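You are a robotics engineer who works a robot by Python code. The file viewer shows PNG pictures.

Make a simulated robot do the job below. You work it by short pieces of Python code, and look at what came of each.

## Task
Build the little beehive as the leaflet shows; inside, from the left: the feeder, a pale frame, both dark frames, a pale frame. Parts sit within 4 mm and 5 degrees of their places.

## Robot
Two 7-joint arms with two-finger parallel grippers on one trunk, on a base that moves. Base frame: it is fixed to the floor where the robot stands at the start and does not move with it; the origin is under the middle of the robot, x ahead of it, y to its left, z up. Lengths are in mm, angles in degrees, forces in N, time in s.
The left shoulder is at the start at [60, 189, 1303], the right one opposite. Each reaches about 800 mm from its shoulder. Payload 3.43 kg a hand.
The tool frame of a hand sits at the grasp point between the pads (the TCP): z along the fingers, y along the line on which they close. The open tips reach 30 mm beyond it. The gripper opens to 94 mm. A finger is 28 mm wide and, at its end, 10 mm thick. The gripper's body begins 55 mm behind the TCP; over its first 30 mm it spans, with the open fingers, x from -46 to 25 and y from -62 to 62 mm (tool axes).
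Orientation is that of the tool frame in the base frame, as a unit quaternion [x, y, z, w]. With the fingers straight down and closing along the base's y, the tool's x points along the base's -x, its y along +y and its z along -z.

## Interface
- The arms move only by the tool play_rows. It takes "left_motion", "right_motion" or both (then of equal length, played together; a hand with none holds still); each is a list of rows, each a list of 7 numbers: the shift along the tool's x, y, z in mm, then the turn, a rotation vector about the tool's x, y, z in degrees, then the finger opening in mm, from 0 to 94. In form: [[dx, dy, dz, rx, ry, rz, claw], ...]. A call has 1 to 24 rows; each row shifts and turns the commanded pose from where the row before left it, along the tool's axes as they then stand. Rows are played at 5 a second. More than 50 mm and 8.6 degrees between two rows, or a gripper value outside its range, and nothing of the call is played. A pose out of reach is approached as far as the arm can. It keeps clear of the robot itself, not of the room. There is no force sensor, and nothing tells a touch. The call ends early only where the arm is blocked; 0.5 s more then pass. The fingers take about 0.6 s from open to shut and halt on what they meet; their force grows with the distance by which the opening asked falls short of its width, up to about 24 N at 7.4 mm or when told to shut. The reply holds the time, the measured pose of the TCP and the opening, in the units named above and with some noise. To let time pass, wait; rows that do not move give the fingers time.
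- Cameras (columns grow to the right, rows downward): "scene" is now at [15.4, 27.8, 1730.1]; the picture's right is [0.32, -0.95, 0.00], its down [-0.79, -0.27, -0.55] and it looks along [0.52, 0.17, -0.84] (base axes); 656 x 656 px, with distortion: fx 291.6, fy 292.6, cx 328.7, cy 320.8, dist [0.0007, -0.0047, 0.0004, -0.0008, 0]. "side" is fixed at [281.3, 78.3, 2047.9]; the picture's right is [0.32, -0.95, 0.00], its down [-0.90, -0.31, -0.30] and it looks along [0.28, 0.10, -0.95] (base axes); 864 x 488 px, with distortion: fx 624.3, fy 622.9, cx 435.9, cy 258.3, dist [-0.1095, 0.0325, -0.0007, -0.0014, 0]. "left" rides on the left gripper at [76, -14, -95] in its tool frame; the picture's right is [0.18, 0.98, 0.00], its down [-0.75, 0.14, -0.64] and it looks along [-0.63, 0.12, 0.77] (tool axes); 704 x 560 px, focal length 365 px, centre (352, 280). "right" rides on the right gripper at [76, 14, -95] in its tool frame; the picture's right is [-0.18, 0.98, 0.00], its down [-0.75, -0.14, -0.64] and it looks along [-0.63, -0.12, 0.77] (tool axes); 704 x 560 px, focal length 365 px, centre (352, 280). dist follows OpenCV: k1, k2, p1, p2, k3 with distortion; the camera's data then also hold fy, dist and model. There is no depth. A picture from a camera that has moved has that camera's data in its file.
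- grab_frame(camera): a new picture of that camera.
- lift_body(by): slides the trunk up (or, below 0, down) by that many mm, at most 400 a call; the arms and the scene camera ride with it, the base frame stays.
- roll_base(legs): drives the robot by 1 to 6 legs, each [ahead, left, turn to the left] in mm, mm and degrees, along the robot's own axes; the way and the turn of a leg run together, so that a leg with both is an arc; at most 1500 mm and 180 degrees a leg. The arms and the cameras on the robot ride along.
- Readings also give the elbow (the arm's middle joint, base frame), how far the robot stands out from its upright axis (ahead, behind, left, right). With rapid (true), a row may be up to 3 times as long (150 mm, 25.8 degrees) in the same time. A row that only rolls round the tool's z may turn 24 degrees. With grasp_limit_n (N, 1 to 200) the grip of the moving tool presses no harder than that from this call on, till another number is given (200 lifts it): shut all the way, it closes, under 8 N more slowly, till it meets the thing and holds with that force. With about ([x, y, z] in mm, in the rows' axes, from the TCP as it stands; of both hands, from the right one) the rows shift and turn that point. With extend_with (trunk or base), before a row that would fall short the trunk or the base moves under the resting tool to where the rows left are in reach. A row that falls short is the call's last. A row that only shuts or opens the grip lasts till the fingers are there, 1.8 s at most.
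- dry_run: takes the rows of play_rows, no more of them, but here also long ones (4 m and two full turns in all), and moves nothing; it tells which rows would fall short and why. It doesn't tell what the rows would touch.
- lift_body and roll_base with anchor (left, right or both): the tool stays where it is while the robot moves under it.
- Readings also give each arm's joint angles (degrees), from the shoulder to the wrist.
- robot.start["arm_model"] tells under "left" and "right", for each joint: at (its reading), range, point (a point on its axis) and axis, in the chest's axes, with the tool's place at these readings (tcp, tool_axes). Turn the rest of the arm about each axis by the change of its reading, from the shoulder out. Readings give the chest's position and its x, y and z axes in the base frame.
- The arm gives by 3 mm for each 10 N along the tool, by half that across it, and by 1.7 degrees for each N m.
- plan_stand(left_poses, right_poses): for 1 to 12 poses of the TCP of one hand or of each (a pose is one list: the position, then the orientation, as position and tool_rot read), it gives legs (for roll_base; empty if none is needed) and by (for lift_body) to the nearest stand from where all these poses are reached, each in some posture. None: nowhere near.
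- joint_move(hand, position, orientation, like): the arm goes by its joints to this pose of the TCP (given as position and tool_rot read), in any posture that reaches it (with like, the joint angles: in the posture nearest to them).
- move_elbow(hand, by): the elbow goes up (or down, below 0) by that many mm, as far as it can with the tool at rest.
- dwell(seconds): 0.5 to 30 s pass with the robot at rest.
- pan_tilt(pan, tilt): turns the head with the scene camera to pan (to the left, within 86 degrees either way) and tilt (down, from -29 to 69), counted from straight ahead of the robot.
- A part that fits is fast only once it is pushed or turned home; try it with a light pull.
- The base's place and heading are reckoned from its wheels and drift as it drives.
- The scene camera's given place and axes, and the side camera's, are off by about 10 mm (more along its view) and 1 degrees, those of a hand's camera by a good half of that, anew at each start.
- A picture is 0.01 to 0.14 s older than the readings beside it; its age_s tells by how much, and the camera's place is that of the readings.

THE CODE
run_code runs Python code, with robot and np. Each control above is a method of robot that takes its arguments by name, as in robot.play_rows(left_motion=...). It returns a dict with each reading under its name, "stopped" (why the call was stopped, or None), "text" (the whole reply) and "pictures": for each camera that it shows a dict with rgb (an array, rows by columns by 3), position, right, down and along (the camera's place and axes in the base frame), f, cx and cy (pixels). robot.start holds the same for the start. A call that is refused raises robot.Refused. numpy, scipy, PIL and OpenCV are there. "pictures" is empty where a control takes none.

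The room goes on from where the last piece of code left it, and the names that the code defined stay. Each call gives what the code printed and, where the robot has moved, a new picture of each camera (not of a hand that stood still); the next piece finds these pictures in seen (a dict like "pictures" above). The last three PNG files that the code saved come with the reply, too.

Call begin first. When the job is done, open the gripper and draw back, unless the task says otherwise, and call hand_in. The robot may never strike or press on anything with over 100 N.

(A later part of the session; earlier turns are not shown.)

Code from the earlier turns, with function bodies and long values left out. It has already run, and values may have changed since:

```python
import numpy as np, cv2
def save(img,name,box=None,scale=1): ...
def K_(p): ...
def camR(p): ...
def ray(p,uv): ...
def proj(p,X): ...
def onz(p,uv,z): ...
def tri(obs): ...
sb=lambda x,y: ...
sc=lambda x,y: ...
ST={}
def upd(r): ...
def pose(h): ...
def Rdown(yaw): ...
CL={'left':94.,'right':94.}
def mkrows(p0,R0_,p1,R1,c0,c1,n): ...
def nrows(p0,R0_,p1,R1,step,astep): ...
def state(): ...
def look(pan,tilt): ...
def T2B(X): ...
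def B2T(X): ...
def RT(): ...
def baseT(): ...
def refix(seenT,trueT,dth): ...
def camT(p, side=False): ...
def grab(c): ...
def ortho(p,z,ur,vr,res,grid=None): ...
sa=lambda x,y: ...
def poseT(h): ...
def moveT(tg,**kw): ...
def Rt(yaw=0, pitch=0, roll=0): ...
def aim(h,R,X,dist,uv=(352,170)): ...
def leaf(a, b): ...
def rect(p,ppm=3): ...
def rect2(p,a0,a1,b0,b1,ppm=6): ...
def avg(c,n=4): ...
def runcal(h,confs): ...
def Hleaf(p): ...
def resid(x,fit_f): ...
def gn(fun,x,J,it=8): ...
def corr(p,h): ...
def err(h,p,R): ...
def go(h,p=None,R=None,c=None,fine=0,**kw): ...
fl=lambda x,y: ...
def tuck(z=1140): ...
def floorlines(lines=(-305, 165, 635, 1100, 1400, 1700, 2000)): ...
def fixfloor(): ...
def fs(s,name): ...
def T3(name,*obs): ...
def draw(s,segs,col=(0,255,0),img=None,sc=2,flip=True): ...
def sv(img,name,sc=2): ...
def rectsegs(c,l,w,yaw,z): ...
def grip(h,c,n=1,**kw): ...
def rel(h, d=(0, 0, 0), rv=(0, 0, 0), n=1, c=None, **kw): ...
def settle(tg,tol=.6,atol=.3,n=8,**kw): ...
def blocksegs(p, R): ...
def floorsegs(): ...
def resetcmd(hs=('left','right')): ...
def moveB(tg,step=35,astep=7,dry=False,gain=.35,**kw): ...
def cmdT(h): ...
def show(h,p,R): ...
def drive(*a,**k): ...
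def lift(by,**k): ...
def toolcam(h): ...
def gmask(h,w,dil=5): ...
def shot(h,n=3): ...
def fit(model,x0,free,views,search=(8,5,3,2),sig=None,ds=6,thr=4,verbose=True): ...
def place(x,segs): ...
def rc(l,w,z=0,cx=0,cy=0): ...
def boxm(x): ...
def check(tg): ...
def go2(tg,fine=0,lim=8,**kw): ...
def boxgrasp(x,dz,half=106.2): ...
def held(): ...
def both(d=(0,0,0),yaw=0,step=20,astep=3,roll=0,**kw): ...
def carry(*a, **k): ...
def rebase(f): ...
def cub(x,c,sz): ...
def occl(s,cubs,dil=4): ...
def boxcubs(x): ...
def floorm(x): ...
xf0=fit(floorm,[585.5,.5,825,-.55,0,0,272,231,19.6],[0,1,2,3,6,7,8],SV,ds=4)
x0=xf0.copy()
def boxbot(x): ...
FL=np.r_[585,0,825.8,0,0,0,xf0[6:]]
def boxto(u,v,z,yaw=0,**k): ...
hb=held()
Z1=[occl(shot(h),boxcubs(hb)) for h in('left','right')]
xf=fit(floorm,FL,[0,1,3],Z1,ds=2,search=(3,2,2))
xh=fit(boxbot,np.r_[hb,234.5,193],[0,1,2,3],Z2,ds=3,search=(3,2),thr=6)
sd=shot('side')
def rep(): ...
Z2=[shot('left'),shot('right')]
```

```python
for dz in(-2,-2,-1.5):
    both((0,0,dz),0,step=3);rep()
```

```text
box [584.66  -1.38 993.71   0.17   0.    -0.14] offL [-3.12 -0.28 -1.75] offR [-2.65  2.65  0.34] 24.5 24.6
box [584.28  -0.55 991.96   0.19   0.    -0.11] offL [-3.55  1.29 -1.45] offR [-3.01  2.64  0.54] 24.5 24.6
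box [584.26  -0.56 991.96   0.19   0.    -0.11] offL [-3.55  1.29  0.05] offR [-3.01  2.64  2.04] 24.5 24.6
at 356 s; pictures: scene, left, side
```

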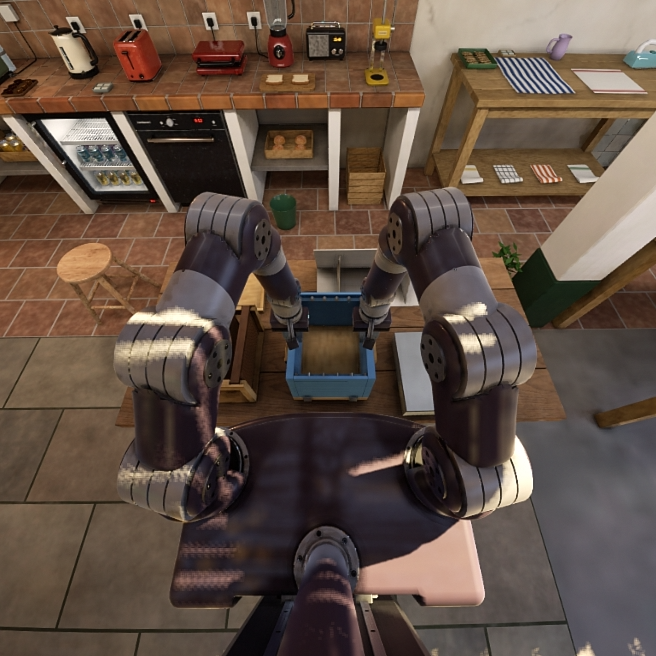

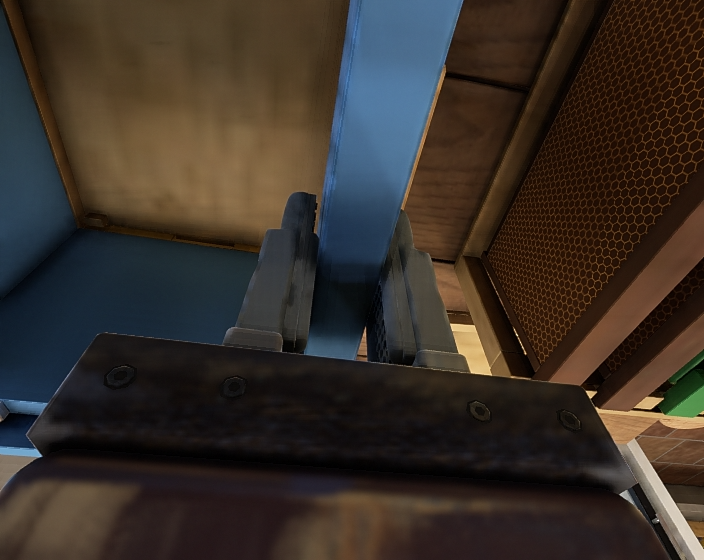

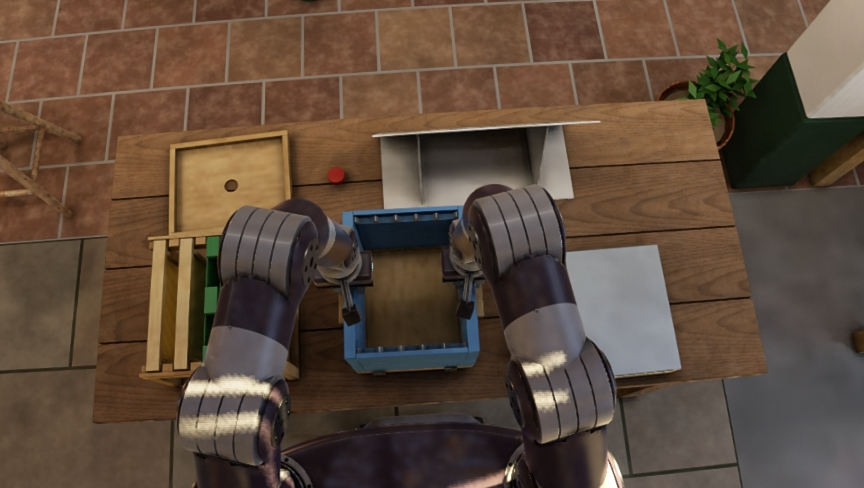

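```python
grip(['left','right'],50,3);rep()
resetcmd()
both((0,0,70),step=15,gain=.35)
CL['left']=CL['right']=94.
go2({'left':([520,200,1150],Rt(0),None),'right':([520,-230,1150],Rt(0),None)})
lift(60)
go('right',[490,-40,1190],Rt(0,-6));B1=shot('right')
go('right',[520,-260,1180],Rt(0,0))
go('left',[490,40,1190],Rt(0,-6));B2=shot('left')
go('left',[480,380,1150],Rt(0,-8));K1=shot('left')
xb=fit(boxm,[585,0,995,0,0,0,272,231,255,192],[0,1,2,3,6,7,8,9],[B1,B2],ds=4)
sv(draw(B1,boxm(xb)),'a.png');sv(draw(B2,boxm(xb)),'b.png');fs(K1,'c.png');state()
```

```text
grip [50.3, 50.3]
box [582.76  -0.86 989.51   0.02   0.     0.03] offL [-4.7   0.59 -2.15] offR [-4.79  2.81 -0.66] 50.3 50.3
fit [584.37  -0.89 991.29  -0.26   0.     0.   272.59 232.05 256.26 193.28] n 766 inl 751 med 0.25
left B [ 392.5  407.4 1149.5] T [ 479.84  380.6  1149.5 ] grip 93.9 j [33.3, 21.5, 23.6, 112.1, -8.8, 29.4, -25.7]
right B [ 765.6 -111.5 1181.8] T [ 518.81 -257.32 1181.8 ] grip 93.9 j [15.4, 12.8, 22.0, 121.0, 0.5, 24.1, -15.7]
base [327.2, -73.7, 32.5] T [168.08   8.41] out [397.0, 245.0, 434.0, 328.0] trunk [-928.0, 62.0] t 371.5
at 372 s; pictures: scene, right, left, side, a.png, b.png, c.png
```

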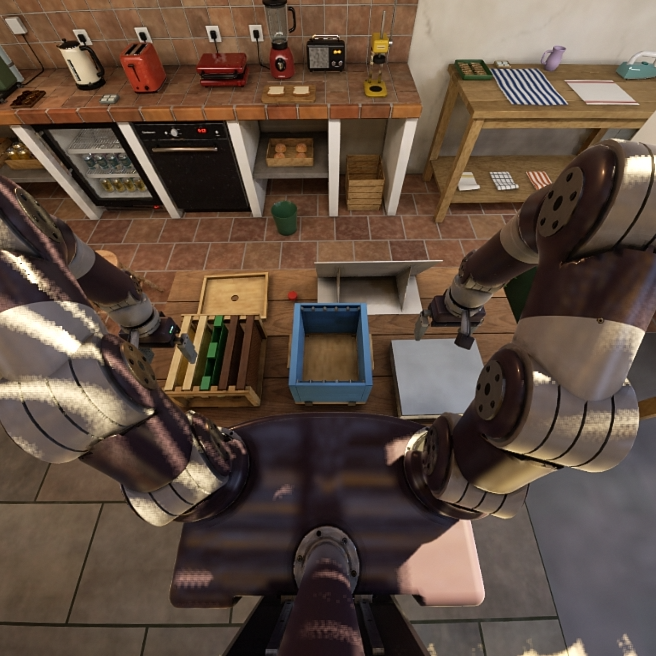

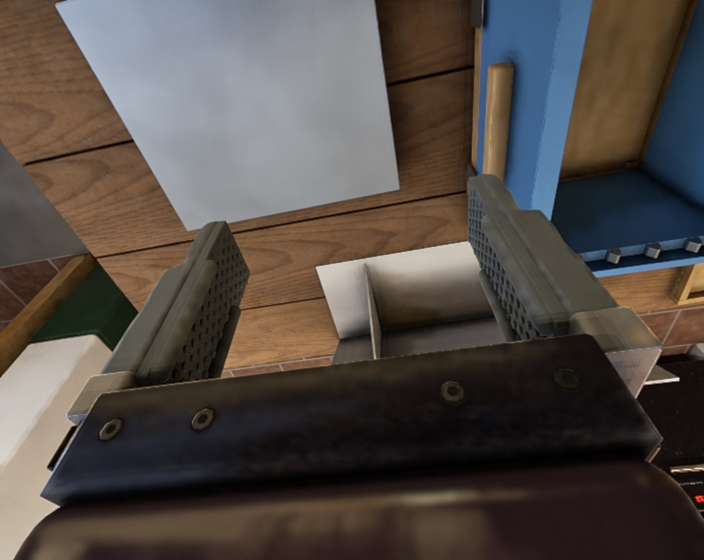

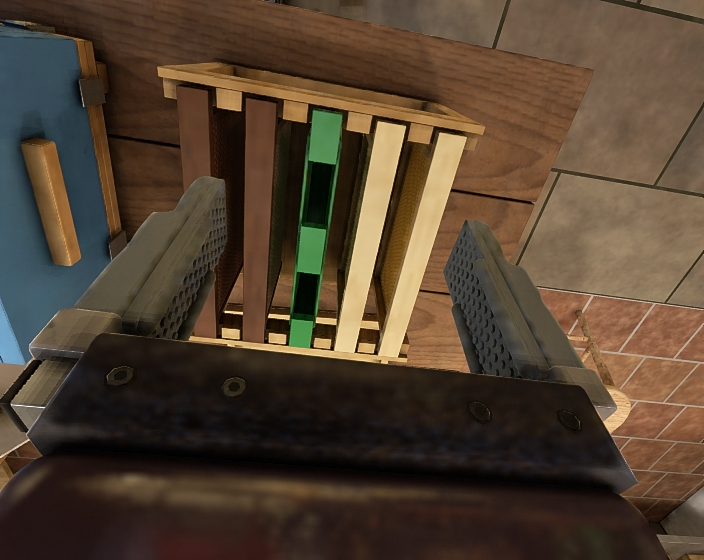

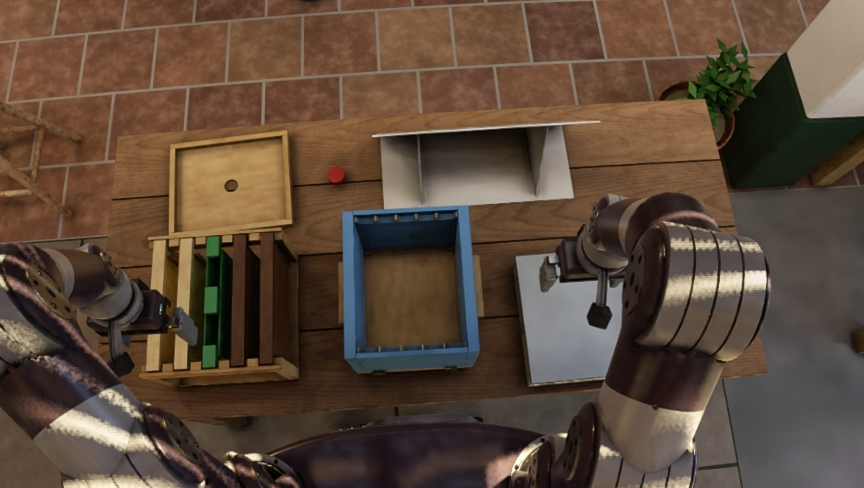

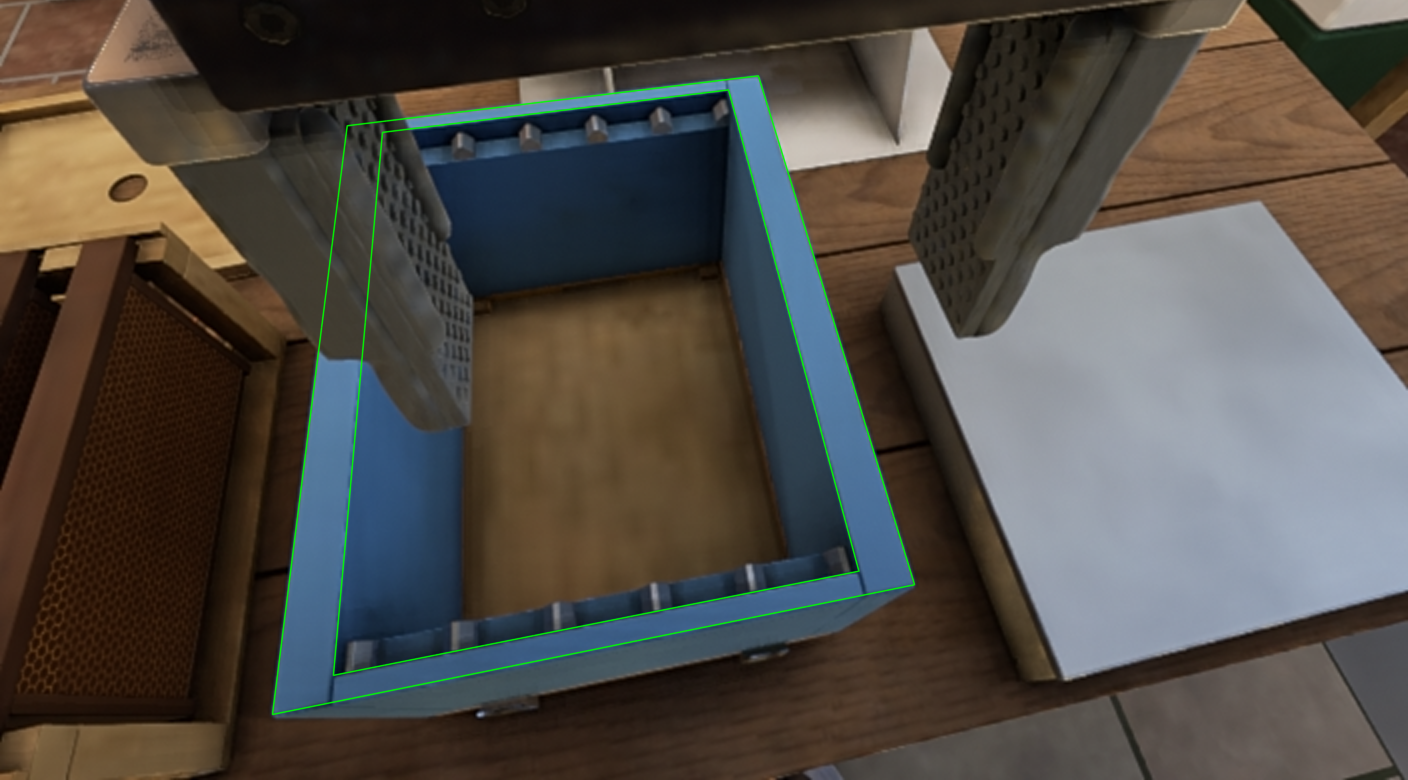

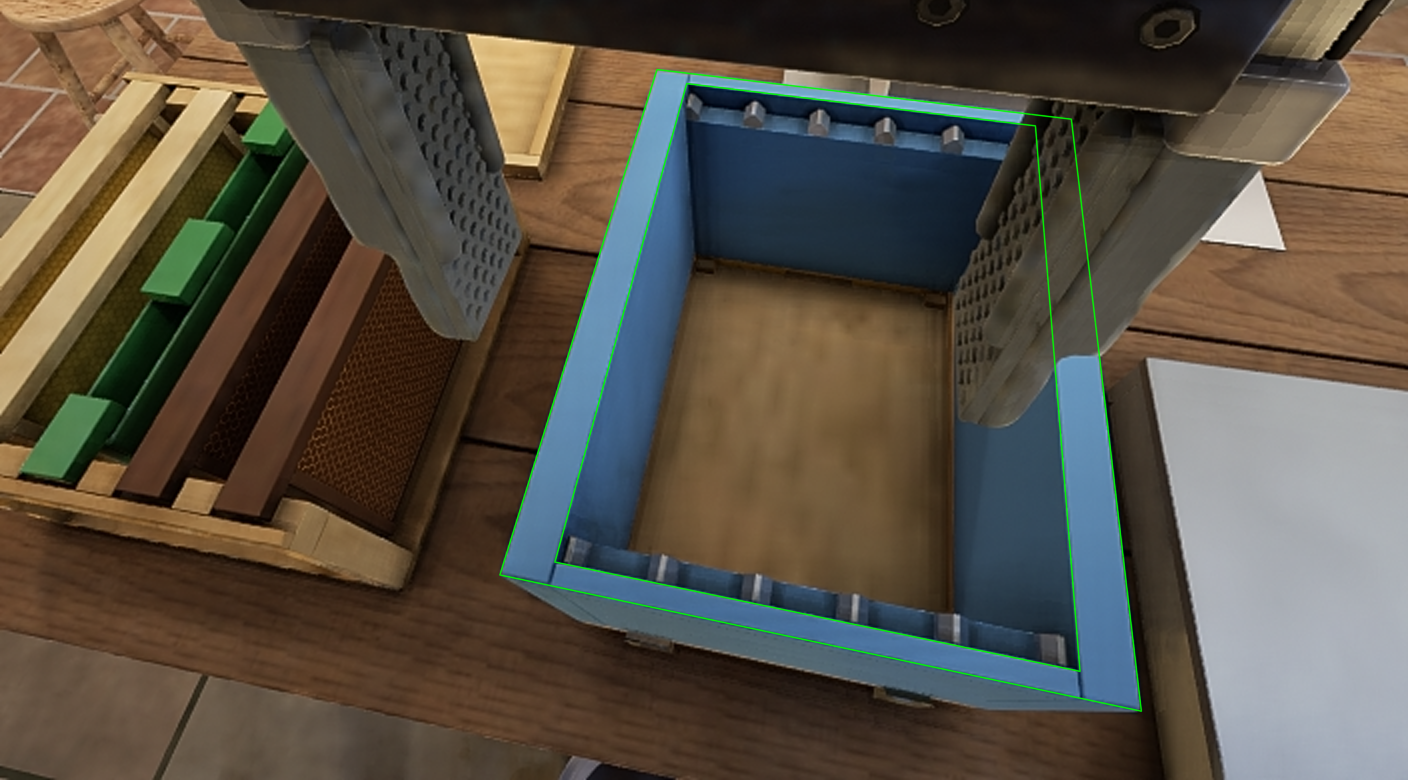

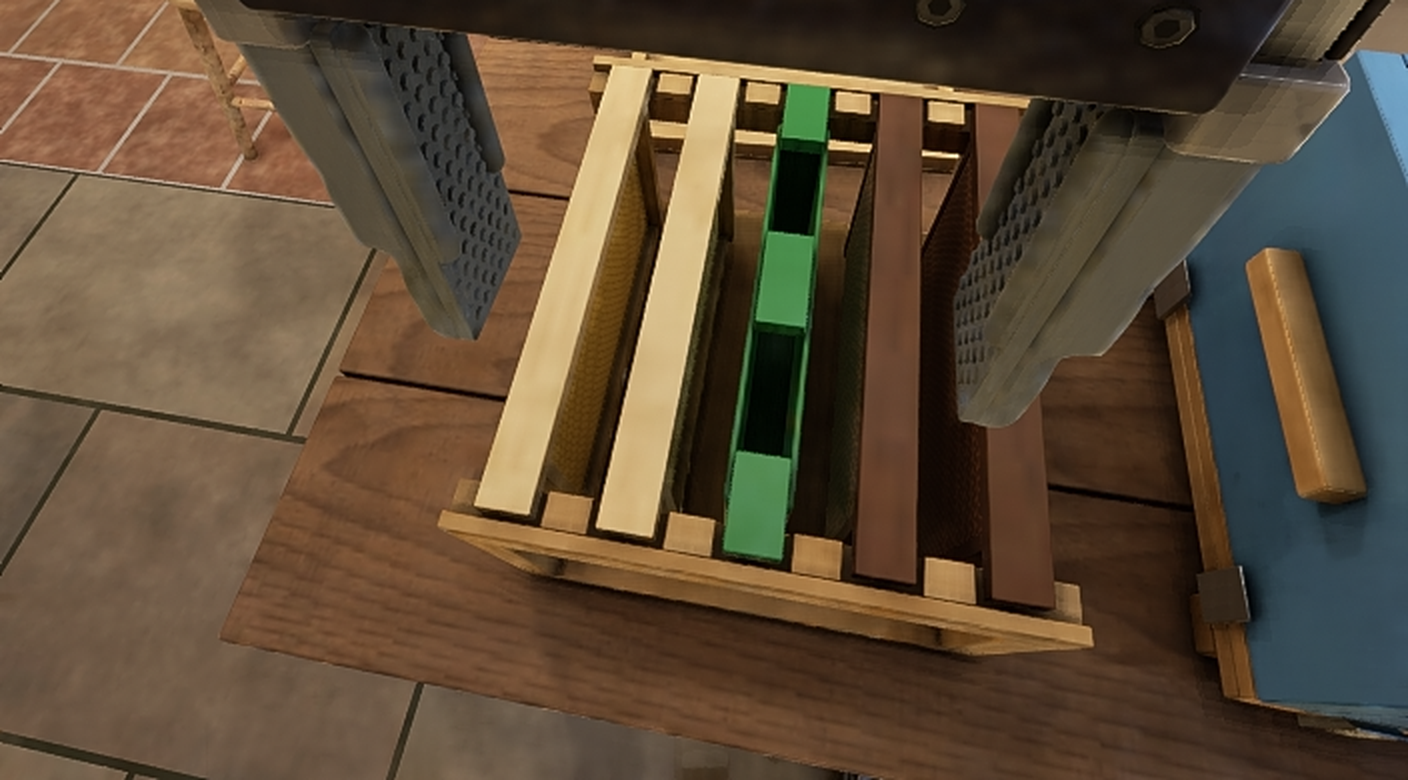

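```python
go('left',[520,300,1120],Rt(20,-12));K2=shot('left')
go('left',[540,440,1110],Rt(-15,-10));K3=shot('left')
save(np.hstack([ortho(s,925,(440,760),(230,540),.45,20) for s in(K1,K3)]),'a.png');fs(K2,'b.png');fs(K3,'c.png')
```

```text
at 374 s; pictures: scene, left, side, a.png, b.png, c.png
```

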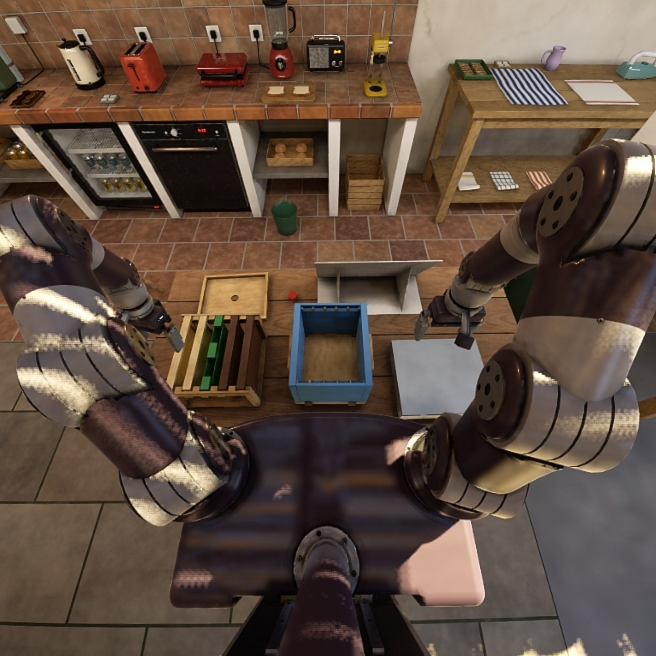

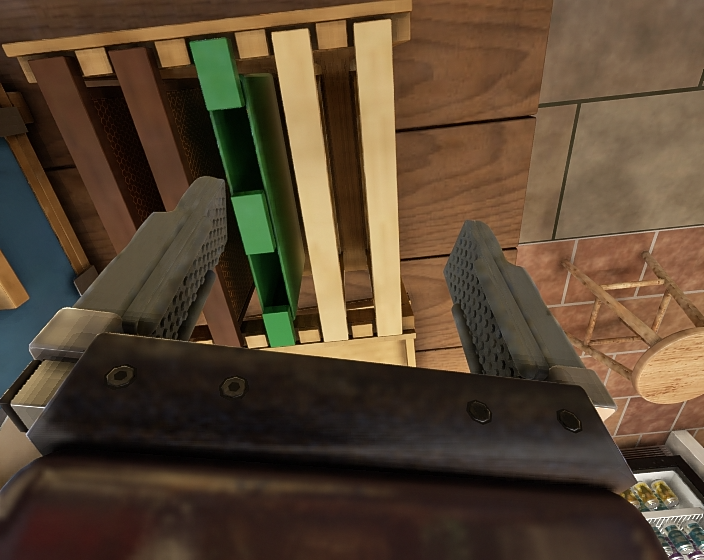

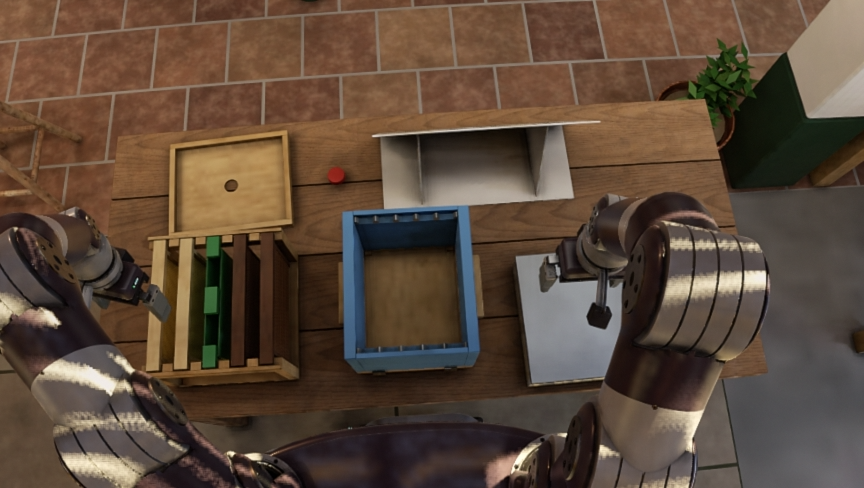

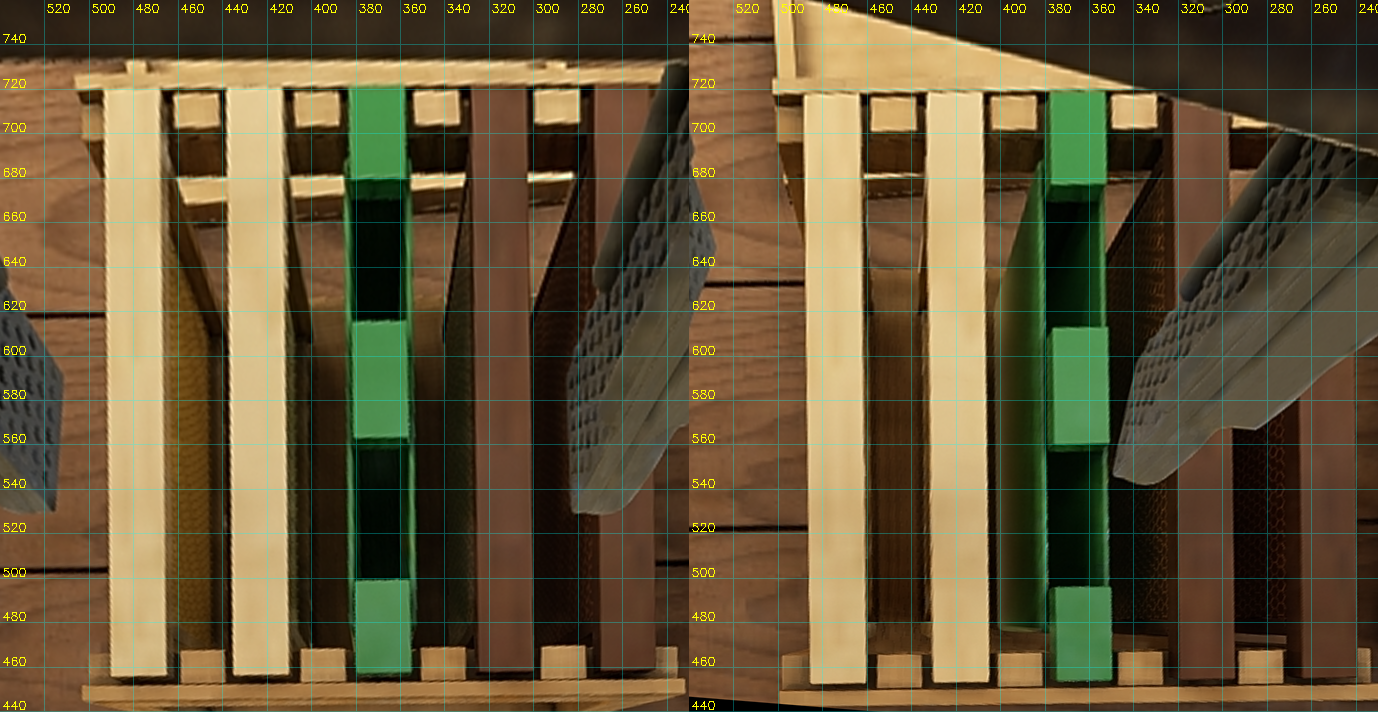

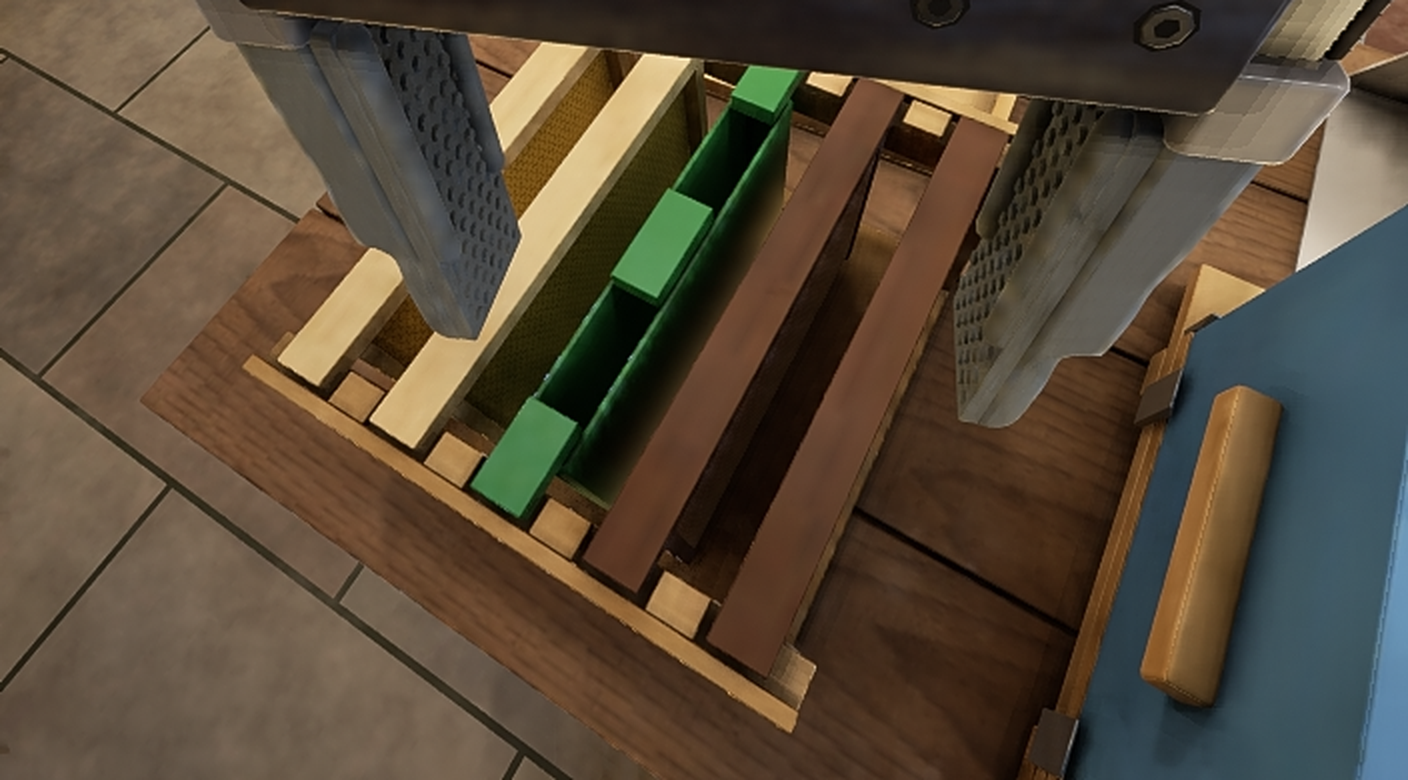

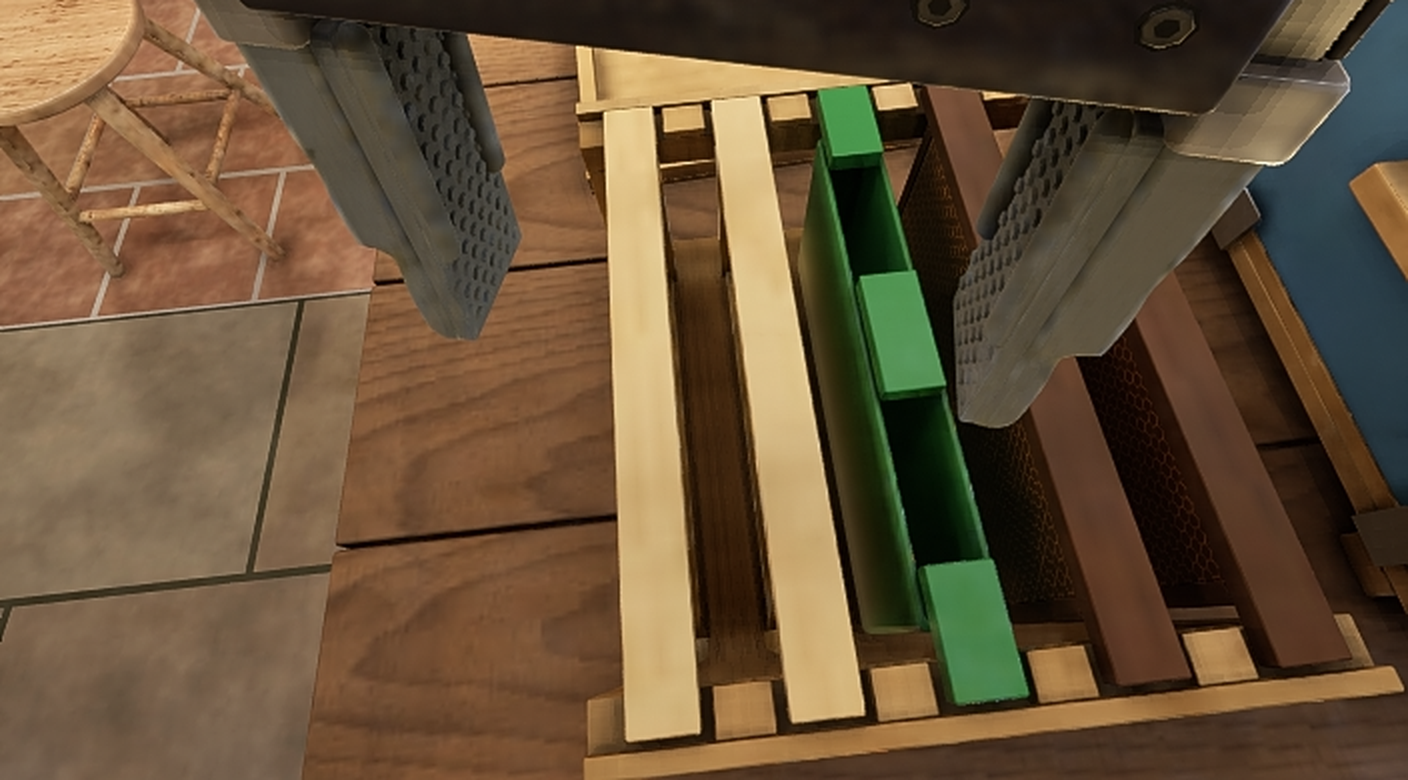

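```python
a=T3('feeder NL',(K1,(723,551)),(K2,(470,486)),(K3,(954,704)));b=T3('feeder NR',(K1,(782,561)),(K2,(520,517)),(K3,(1028,697)))
c1=T3('bridge NL',(K1,(754,321)),(K2,(611,274)),(K3,(881,392)));c2=T3('bridge FR',(K1,(812,238)),(K2,(712,208)),(K3,(915,271)))
d=T3('pale1 NL',(K1,(474,508)),(K2,(277,359)),(K3,(626,741)));e=T3('pale1 FR',(K1,(651,69)),(K3,(653,108)))
T3('bridge low',(K2,(657,306)),(K3,(947,397)))
def barm(x): return place(x,rc(x[6],x[7]))
def feedm(x): return place(x,rc(x[8],x[7])+rc(x[9],x[7],cx=x[6]/2-x[9]/2)+rc(x[9],x[7],cx=-x[6]/2+x[9]/2))
z=a[2];FRM={}
for nm,v in[('p1',476),('p2',423),('f',371),('d1',319),('d2',266)]:
    y0=(a[1]+b[1])/2+(v-371)+2
    if nm=='f': FRM[nm]=fit(feedm,[582,y0,z,1,0,0,252,24,50,40],[0,1,2,3,6,7,8,9],[K1,K2,K3],ds=3)
    else: FRM[nm]=fit(barm,[582,y0,z,1,0,0,252,24],[0,1,2,3,6,7],[K1,K2,K3],ds=3)
def allbars(): return sum([(feedm if k=='f' else barm)(x) for k,x in FRM.items()],[])
sv(draw(K1,allbars()),'a.png');sv(draw(K3,allbars()),'b.png')
```

```text
feeder NL [454.75 379.22 941.63] [0.3, 0.4, 0.6]
feeder NR [455.12 355.62 941.58] [0.2, 0.1, 0.1]
bridge NL [556.01 381.13 939.93] [0.2, 0.2, 0.3]
bridge FR [604.48 357.89 942.61] [0.8, 0.4, 0.5]
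pale1 NL [453.47 483.48 941.87] [0.8, 0.3, 0.8]
pale1 FR [697.76 461.41 949.04] [0.2, 0.2]
bridge low [552.92 355.94 938.07] [0.5, 0.5]
fit [578.07 472.74 944.09   0.65   0.     0.   248.84  23.75] n 417 inl 412 med 0.27
fit [579.   421.01 943.29   0.63   0.     0.   249.5   24.01] n 479 inl 476 med 0.25
fit [579.83 368.91 943.37   0.66   0.     0.   256.93  23.47  49.34  43.32] n 343 inl 334 med 0.22
fit [578.86 316.89 942.95   0.68   0.     0.   253.84  23.48] n 442 inl 422 med 0.04
fit [579.51 265.01 943.14   0.66   0.     0.   254.    23.17] n 310 inl 291 med 0.14
at 374 s; pictures: a.png, b.png
```

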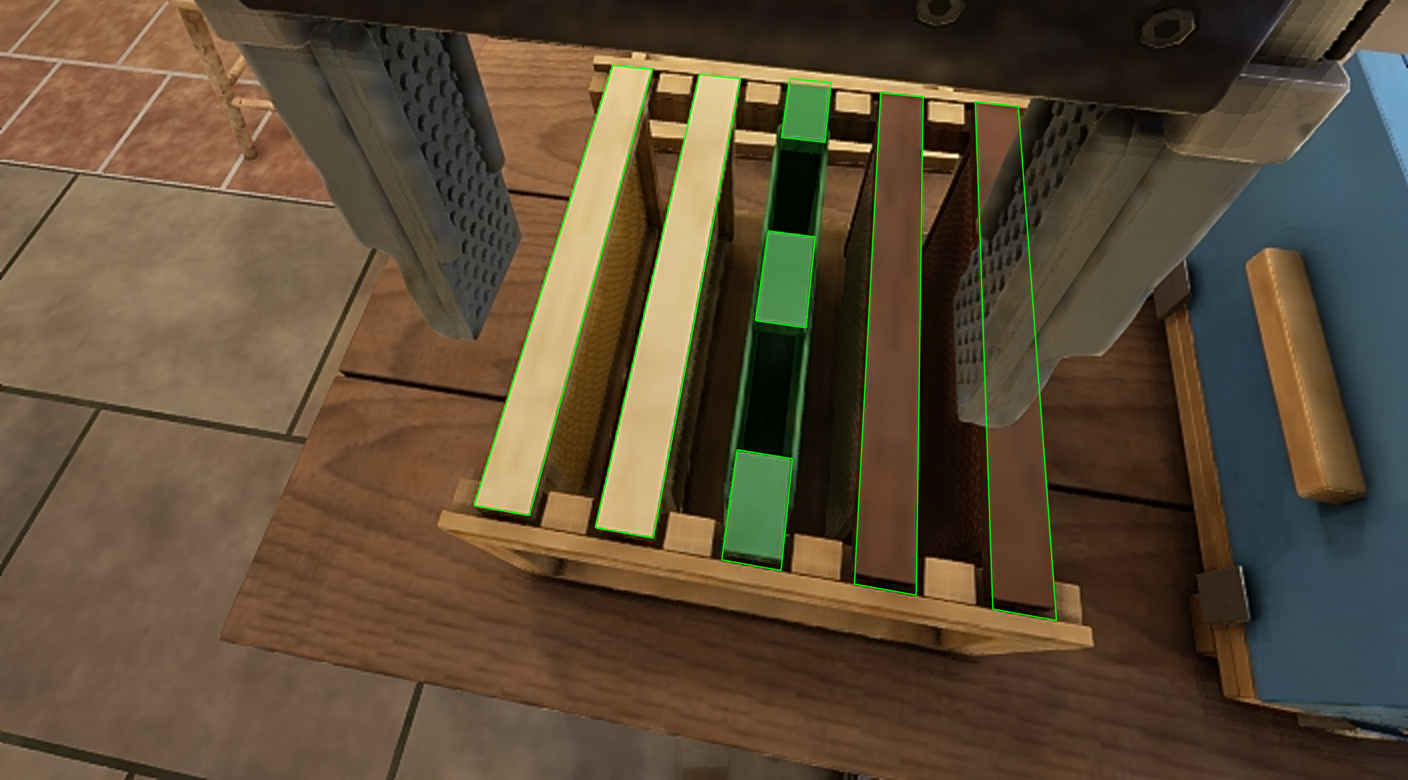

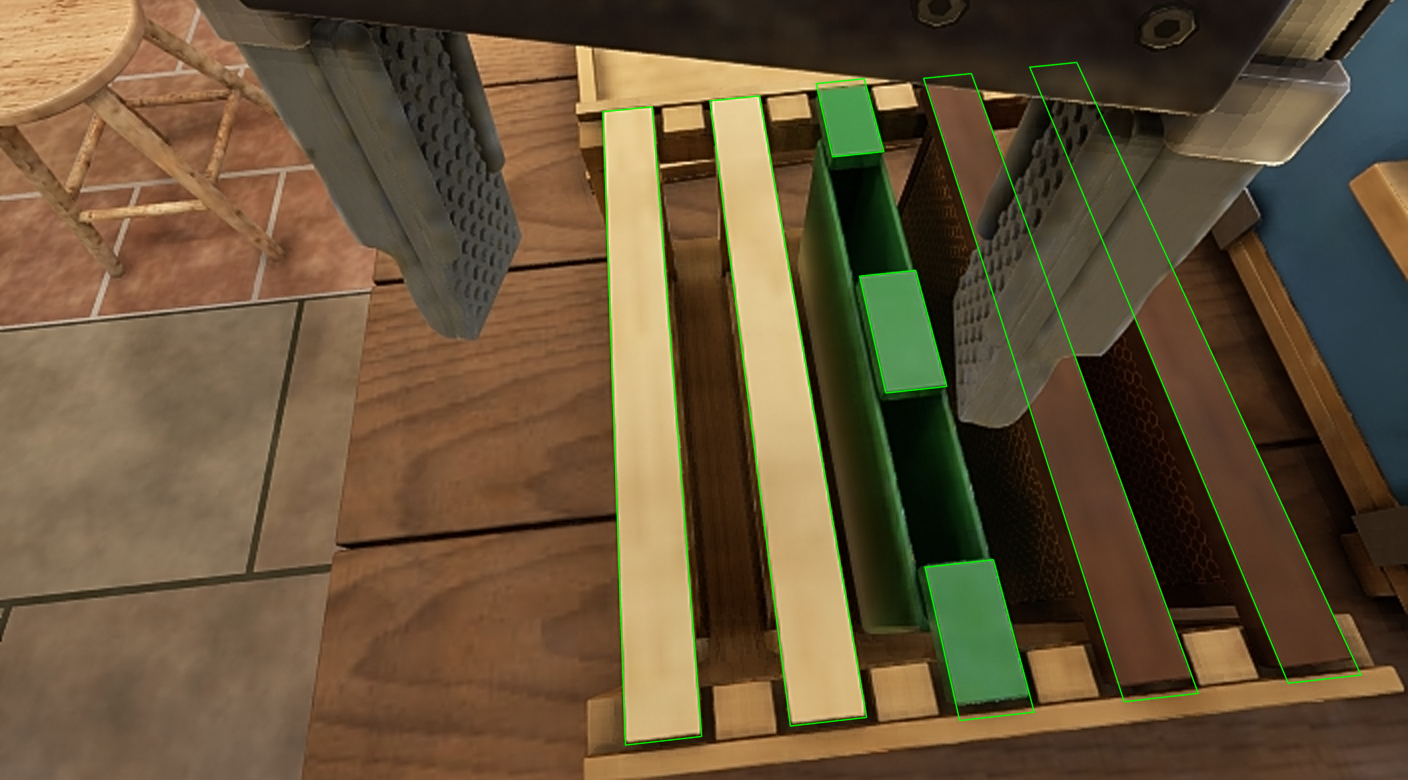

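```python
def ledgem(x): return place(x,[((x[6],a,-x[7]),(x[6],a+18,-x[7])) for a in np.array([-2,-1,0,1,2])*37.3-9])
xl=fit(ledgem,np.r_[xb[:6],116.5,15],[7],[B1,B2],ds=2,search=(3,2,2),thr=2)
BX=xb.copy();FRM0={k:v.copy() for k,v in FRM.items()}
for k,u in zip(['p1','p2','f','d1','d2'],[578.3,579,579.6,580.2,580.8]):
    FRM[k][0]=u;FRM[k][2]=943.2;FRM[k][6]=249;FRM[k][7]=23.6
FRM['f'][9]=39.5
go('left',[500,330,1160],Rt(0,0))
lift(50)
drive(228,-10,0)
go('right',[520,-50,1200],Rt(0,-10));B1=shot('right')
go('right',[540,-260,1200],Rt(0,0))
go('left',[520,40,1200],Rt(0,-10));B2=shot('left')
xb=fit(boxm,BX,[0,1,3],[B1,B2],ds=4,search=(10,6,3,2))
sv(draw(B2,boxm(xb)),'a.png');state()
```

```text
fit [584.37  -0.89 991.29  -0.26   0.     0.   116.5   18.42] n 81 inl 81 med 0.23
base T [230.21  -9.47   0.68]
fit [584.02   0.42 991.29  -0.17   0.     0.   272.59 232.05 256.26 193.28] n 723 inl 566 med 0.4
left B [ 603.1  136.6 1200.5] T [ 513.62   39.22 1200.5 ] grip 93.9 j [-28.5, 16.8, 25.8, 119.8, 10.0, 26.4, 18.9]
right B [ 784.7 -107.6 1200.4] T [ 537.05 -264.2  1200.4 ] grip 93.9 j [15.0, 10.6, 28.5, 127.4, 0.5, 13.3, -15.1]
base [388.9, -55.8, 32.9] T [229.82  -9.34] out [370.0, 260.0, 277.0, 317.0] trunk [-976.0, 14.0] t 385.4
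at 385 s; pictures: scene, right, left, side, a.png
```

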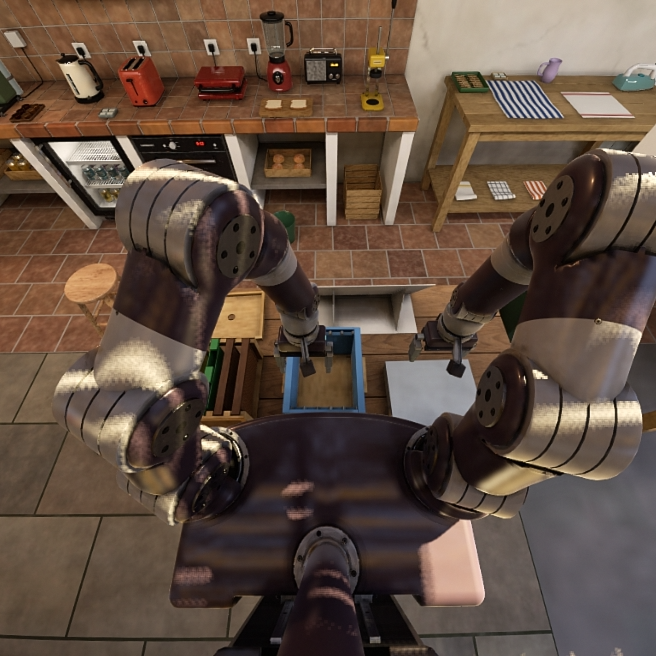

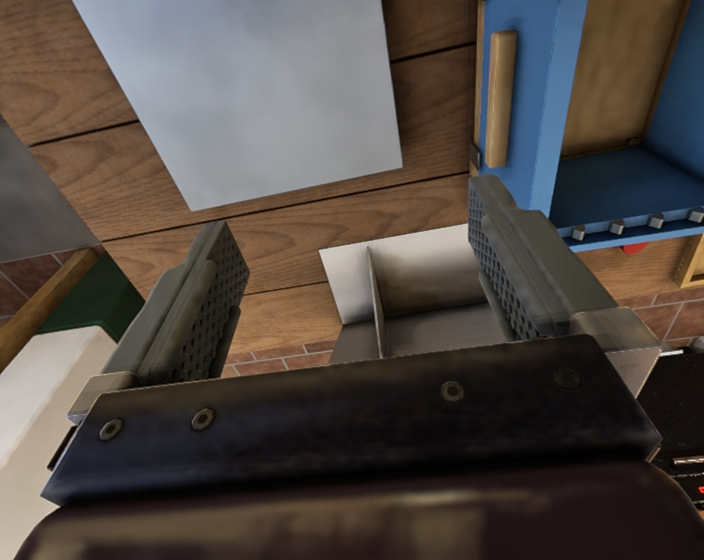

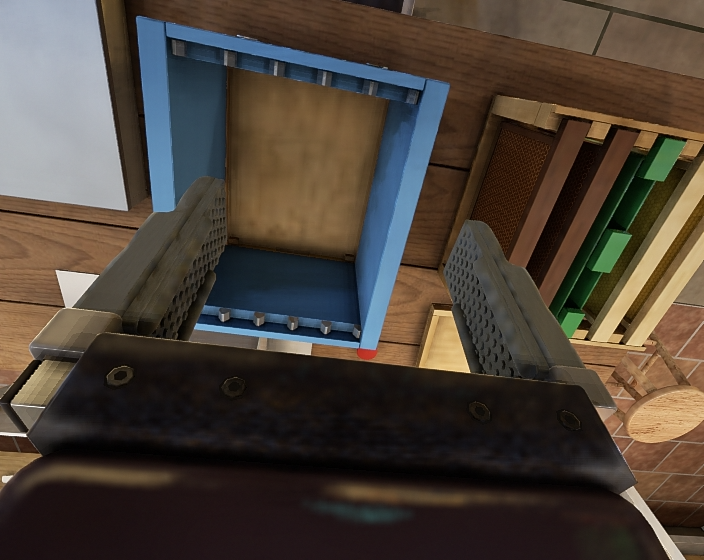

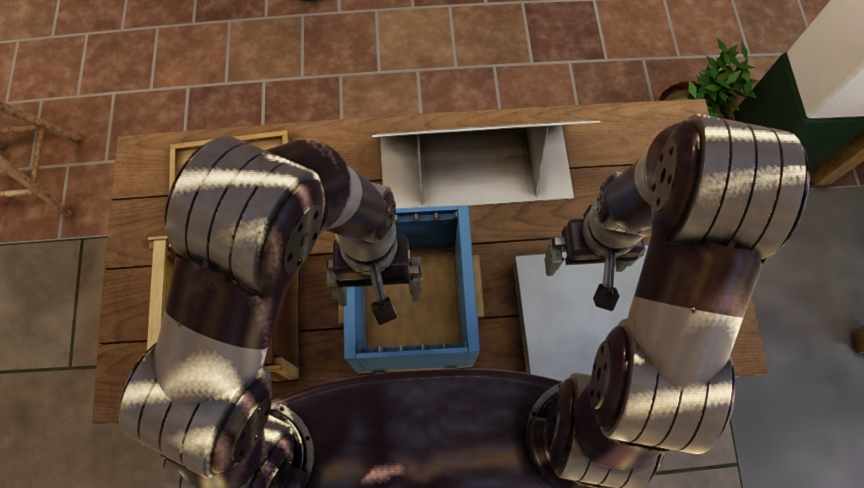

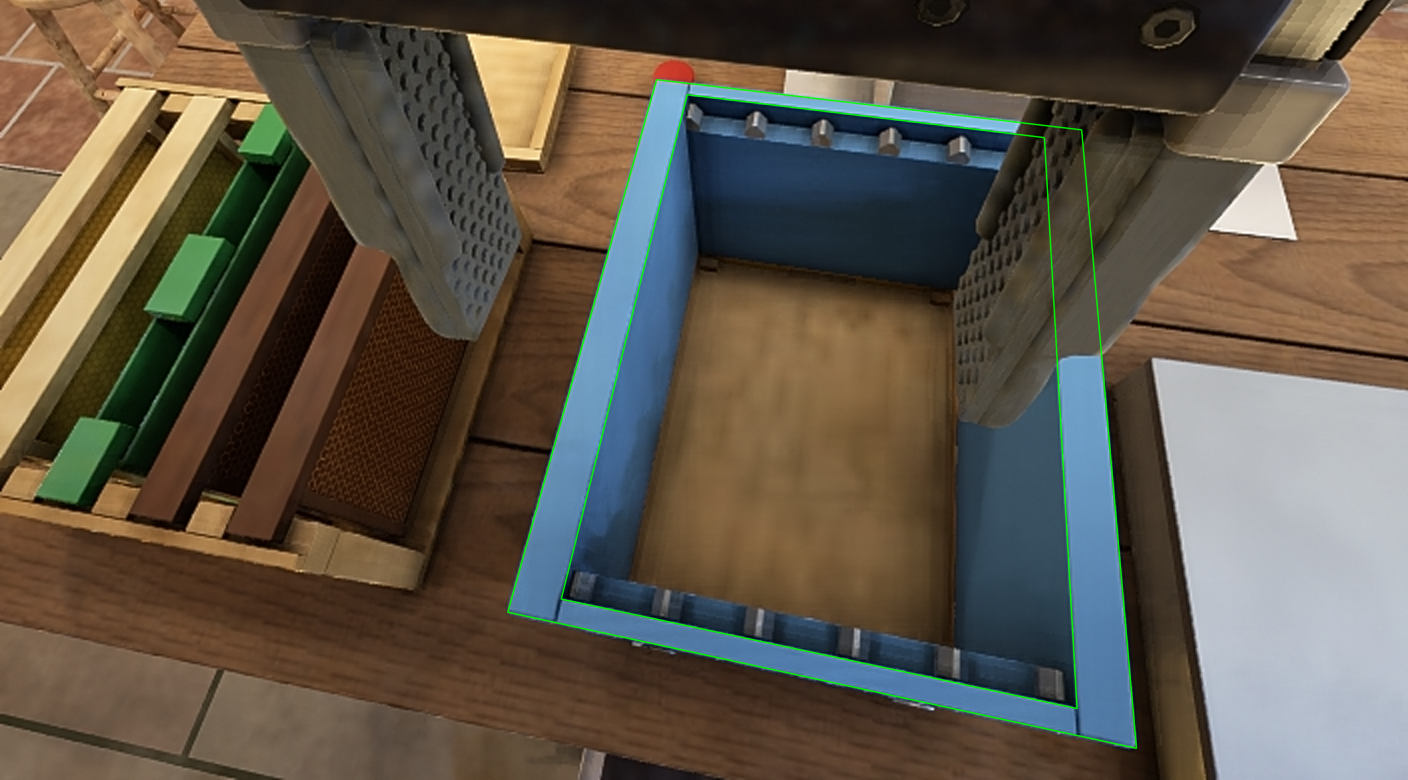

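```python
for V_ in([B1],[B2],[B1,B2]): xb=fit(boxm,xb,[0,1,2,3],V_,ds=4,search=(3,2,2))
BX=xb.copy()
go('left',[500,370,1130],Rt(0,-8));K1=shot('left')
for k in FRM:
    m=feedm if k=='f' else barm
    FRM[k][1]+=1
    FRM[k]=fit(m,FRM[k],[0,1,3],[K1],ds=3,search=(3,2,1.5))
sv(draw(K1,allbars()),'a.png')
f=FRM['f'];Rf=Rt(f[3]-90)
go('left',[f[0],f[1],1090],Rt(-45),c=70)
go('left',[f[0],f[1],1010],Rf,fine=2);K4=shot('left')
f2=fit(feedm,f,[0,1,3],[K4],ds=2,search=(4,3,2))
sv(draw(K4,feedm(f)),'b.png');state()
```

```text
fit [583.76  -1.83 992.19  -0.06   0.     0.   272.59 232.05 256.26 193.28] n 386 inl 369 med 0.25
fit [583.95   0.63 991.85  -0.21   0.     0.   272.59 232.05 256.26 193.28] n 388 inl 387 med 0.24
fit [583.85   0.45 992.06  -0.25   0.     0.   272.59 232.05 256.26 193.28] n 689 inl 577 med 0.27
fit [576.24 472.92 943.2    0.72   0.     0.   249.    23.6 ] n 143 inl 143 med 0.01
fit [576.96 421.03 943.2    0.72   0.     0.   249.    23.6 ] n 171 inl 171 med 0.02
fit [577.87 369.08 943.2    0.71   0.     0.   249.    23.6   49.34  39.5 ] n 118 inl 118 med 0.21
fit [578.61 317.1  943.2    0.77   0.     0.   249.    23.6 ] n 171 inl 170 med 0.22
fit [579.31 265.18 943.2    0.73   0.     0.   249.    23.6 ] n 83 inl 83 med 0.23
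fit [579.69 368.55 943.2    0.85   0.     0.   249.    23.6   49.34  39.5 ] n 190 inl 170 med 0.22
left B [ 482.7  450.6 1011.1] T [ 579.18  369.05 1011.1 ] grip 70.1 j [33.1, 55.2, 26.4, 94.5, 2.2, 3.9, -124.9]
right B [ 784.2 -104.7 1200.6] T [ 538.17 -261.48 1200.6 ] grip 93.9 j [15.0, 10.5, 28.5, 127.5, 0.5, 13.3, -15.1]
base [388.9, -55.8, 32.9] T [229.82  -9.34] out [405.0, 260.0, 482.0, 316.0] trunk [-976.0, 14.0] t 392.8
at 393 s; pictures: scene, left, side, a.png, b.png
```

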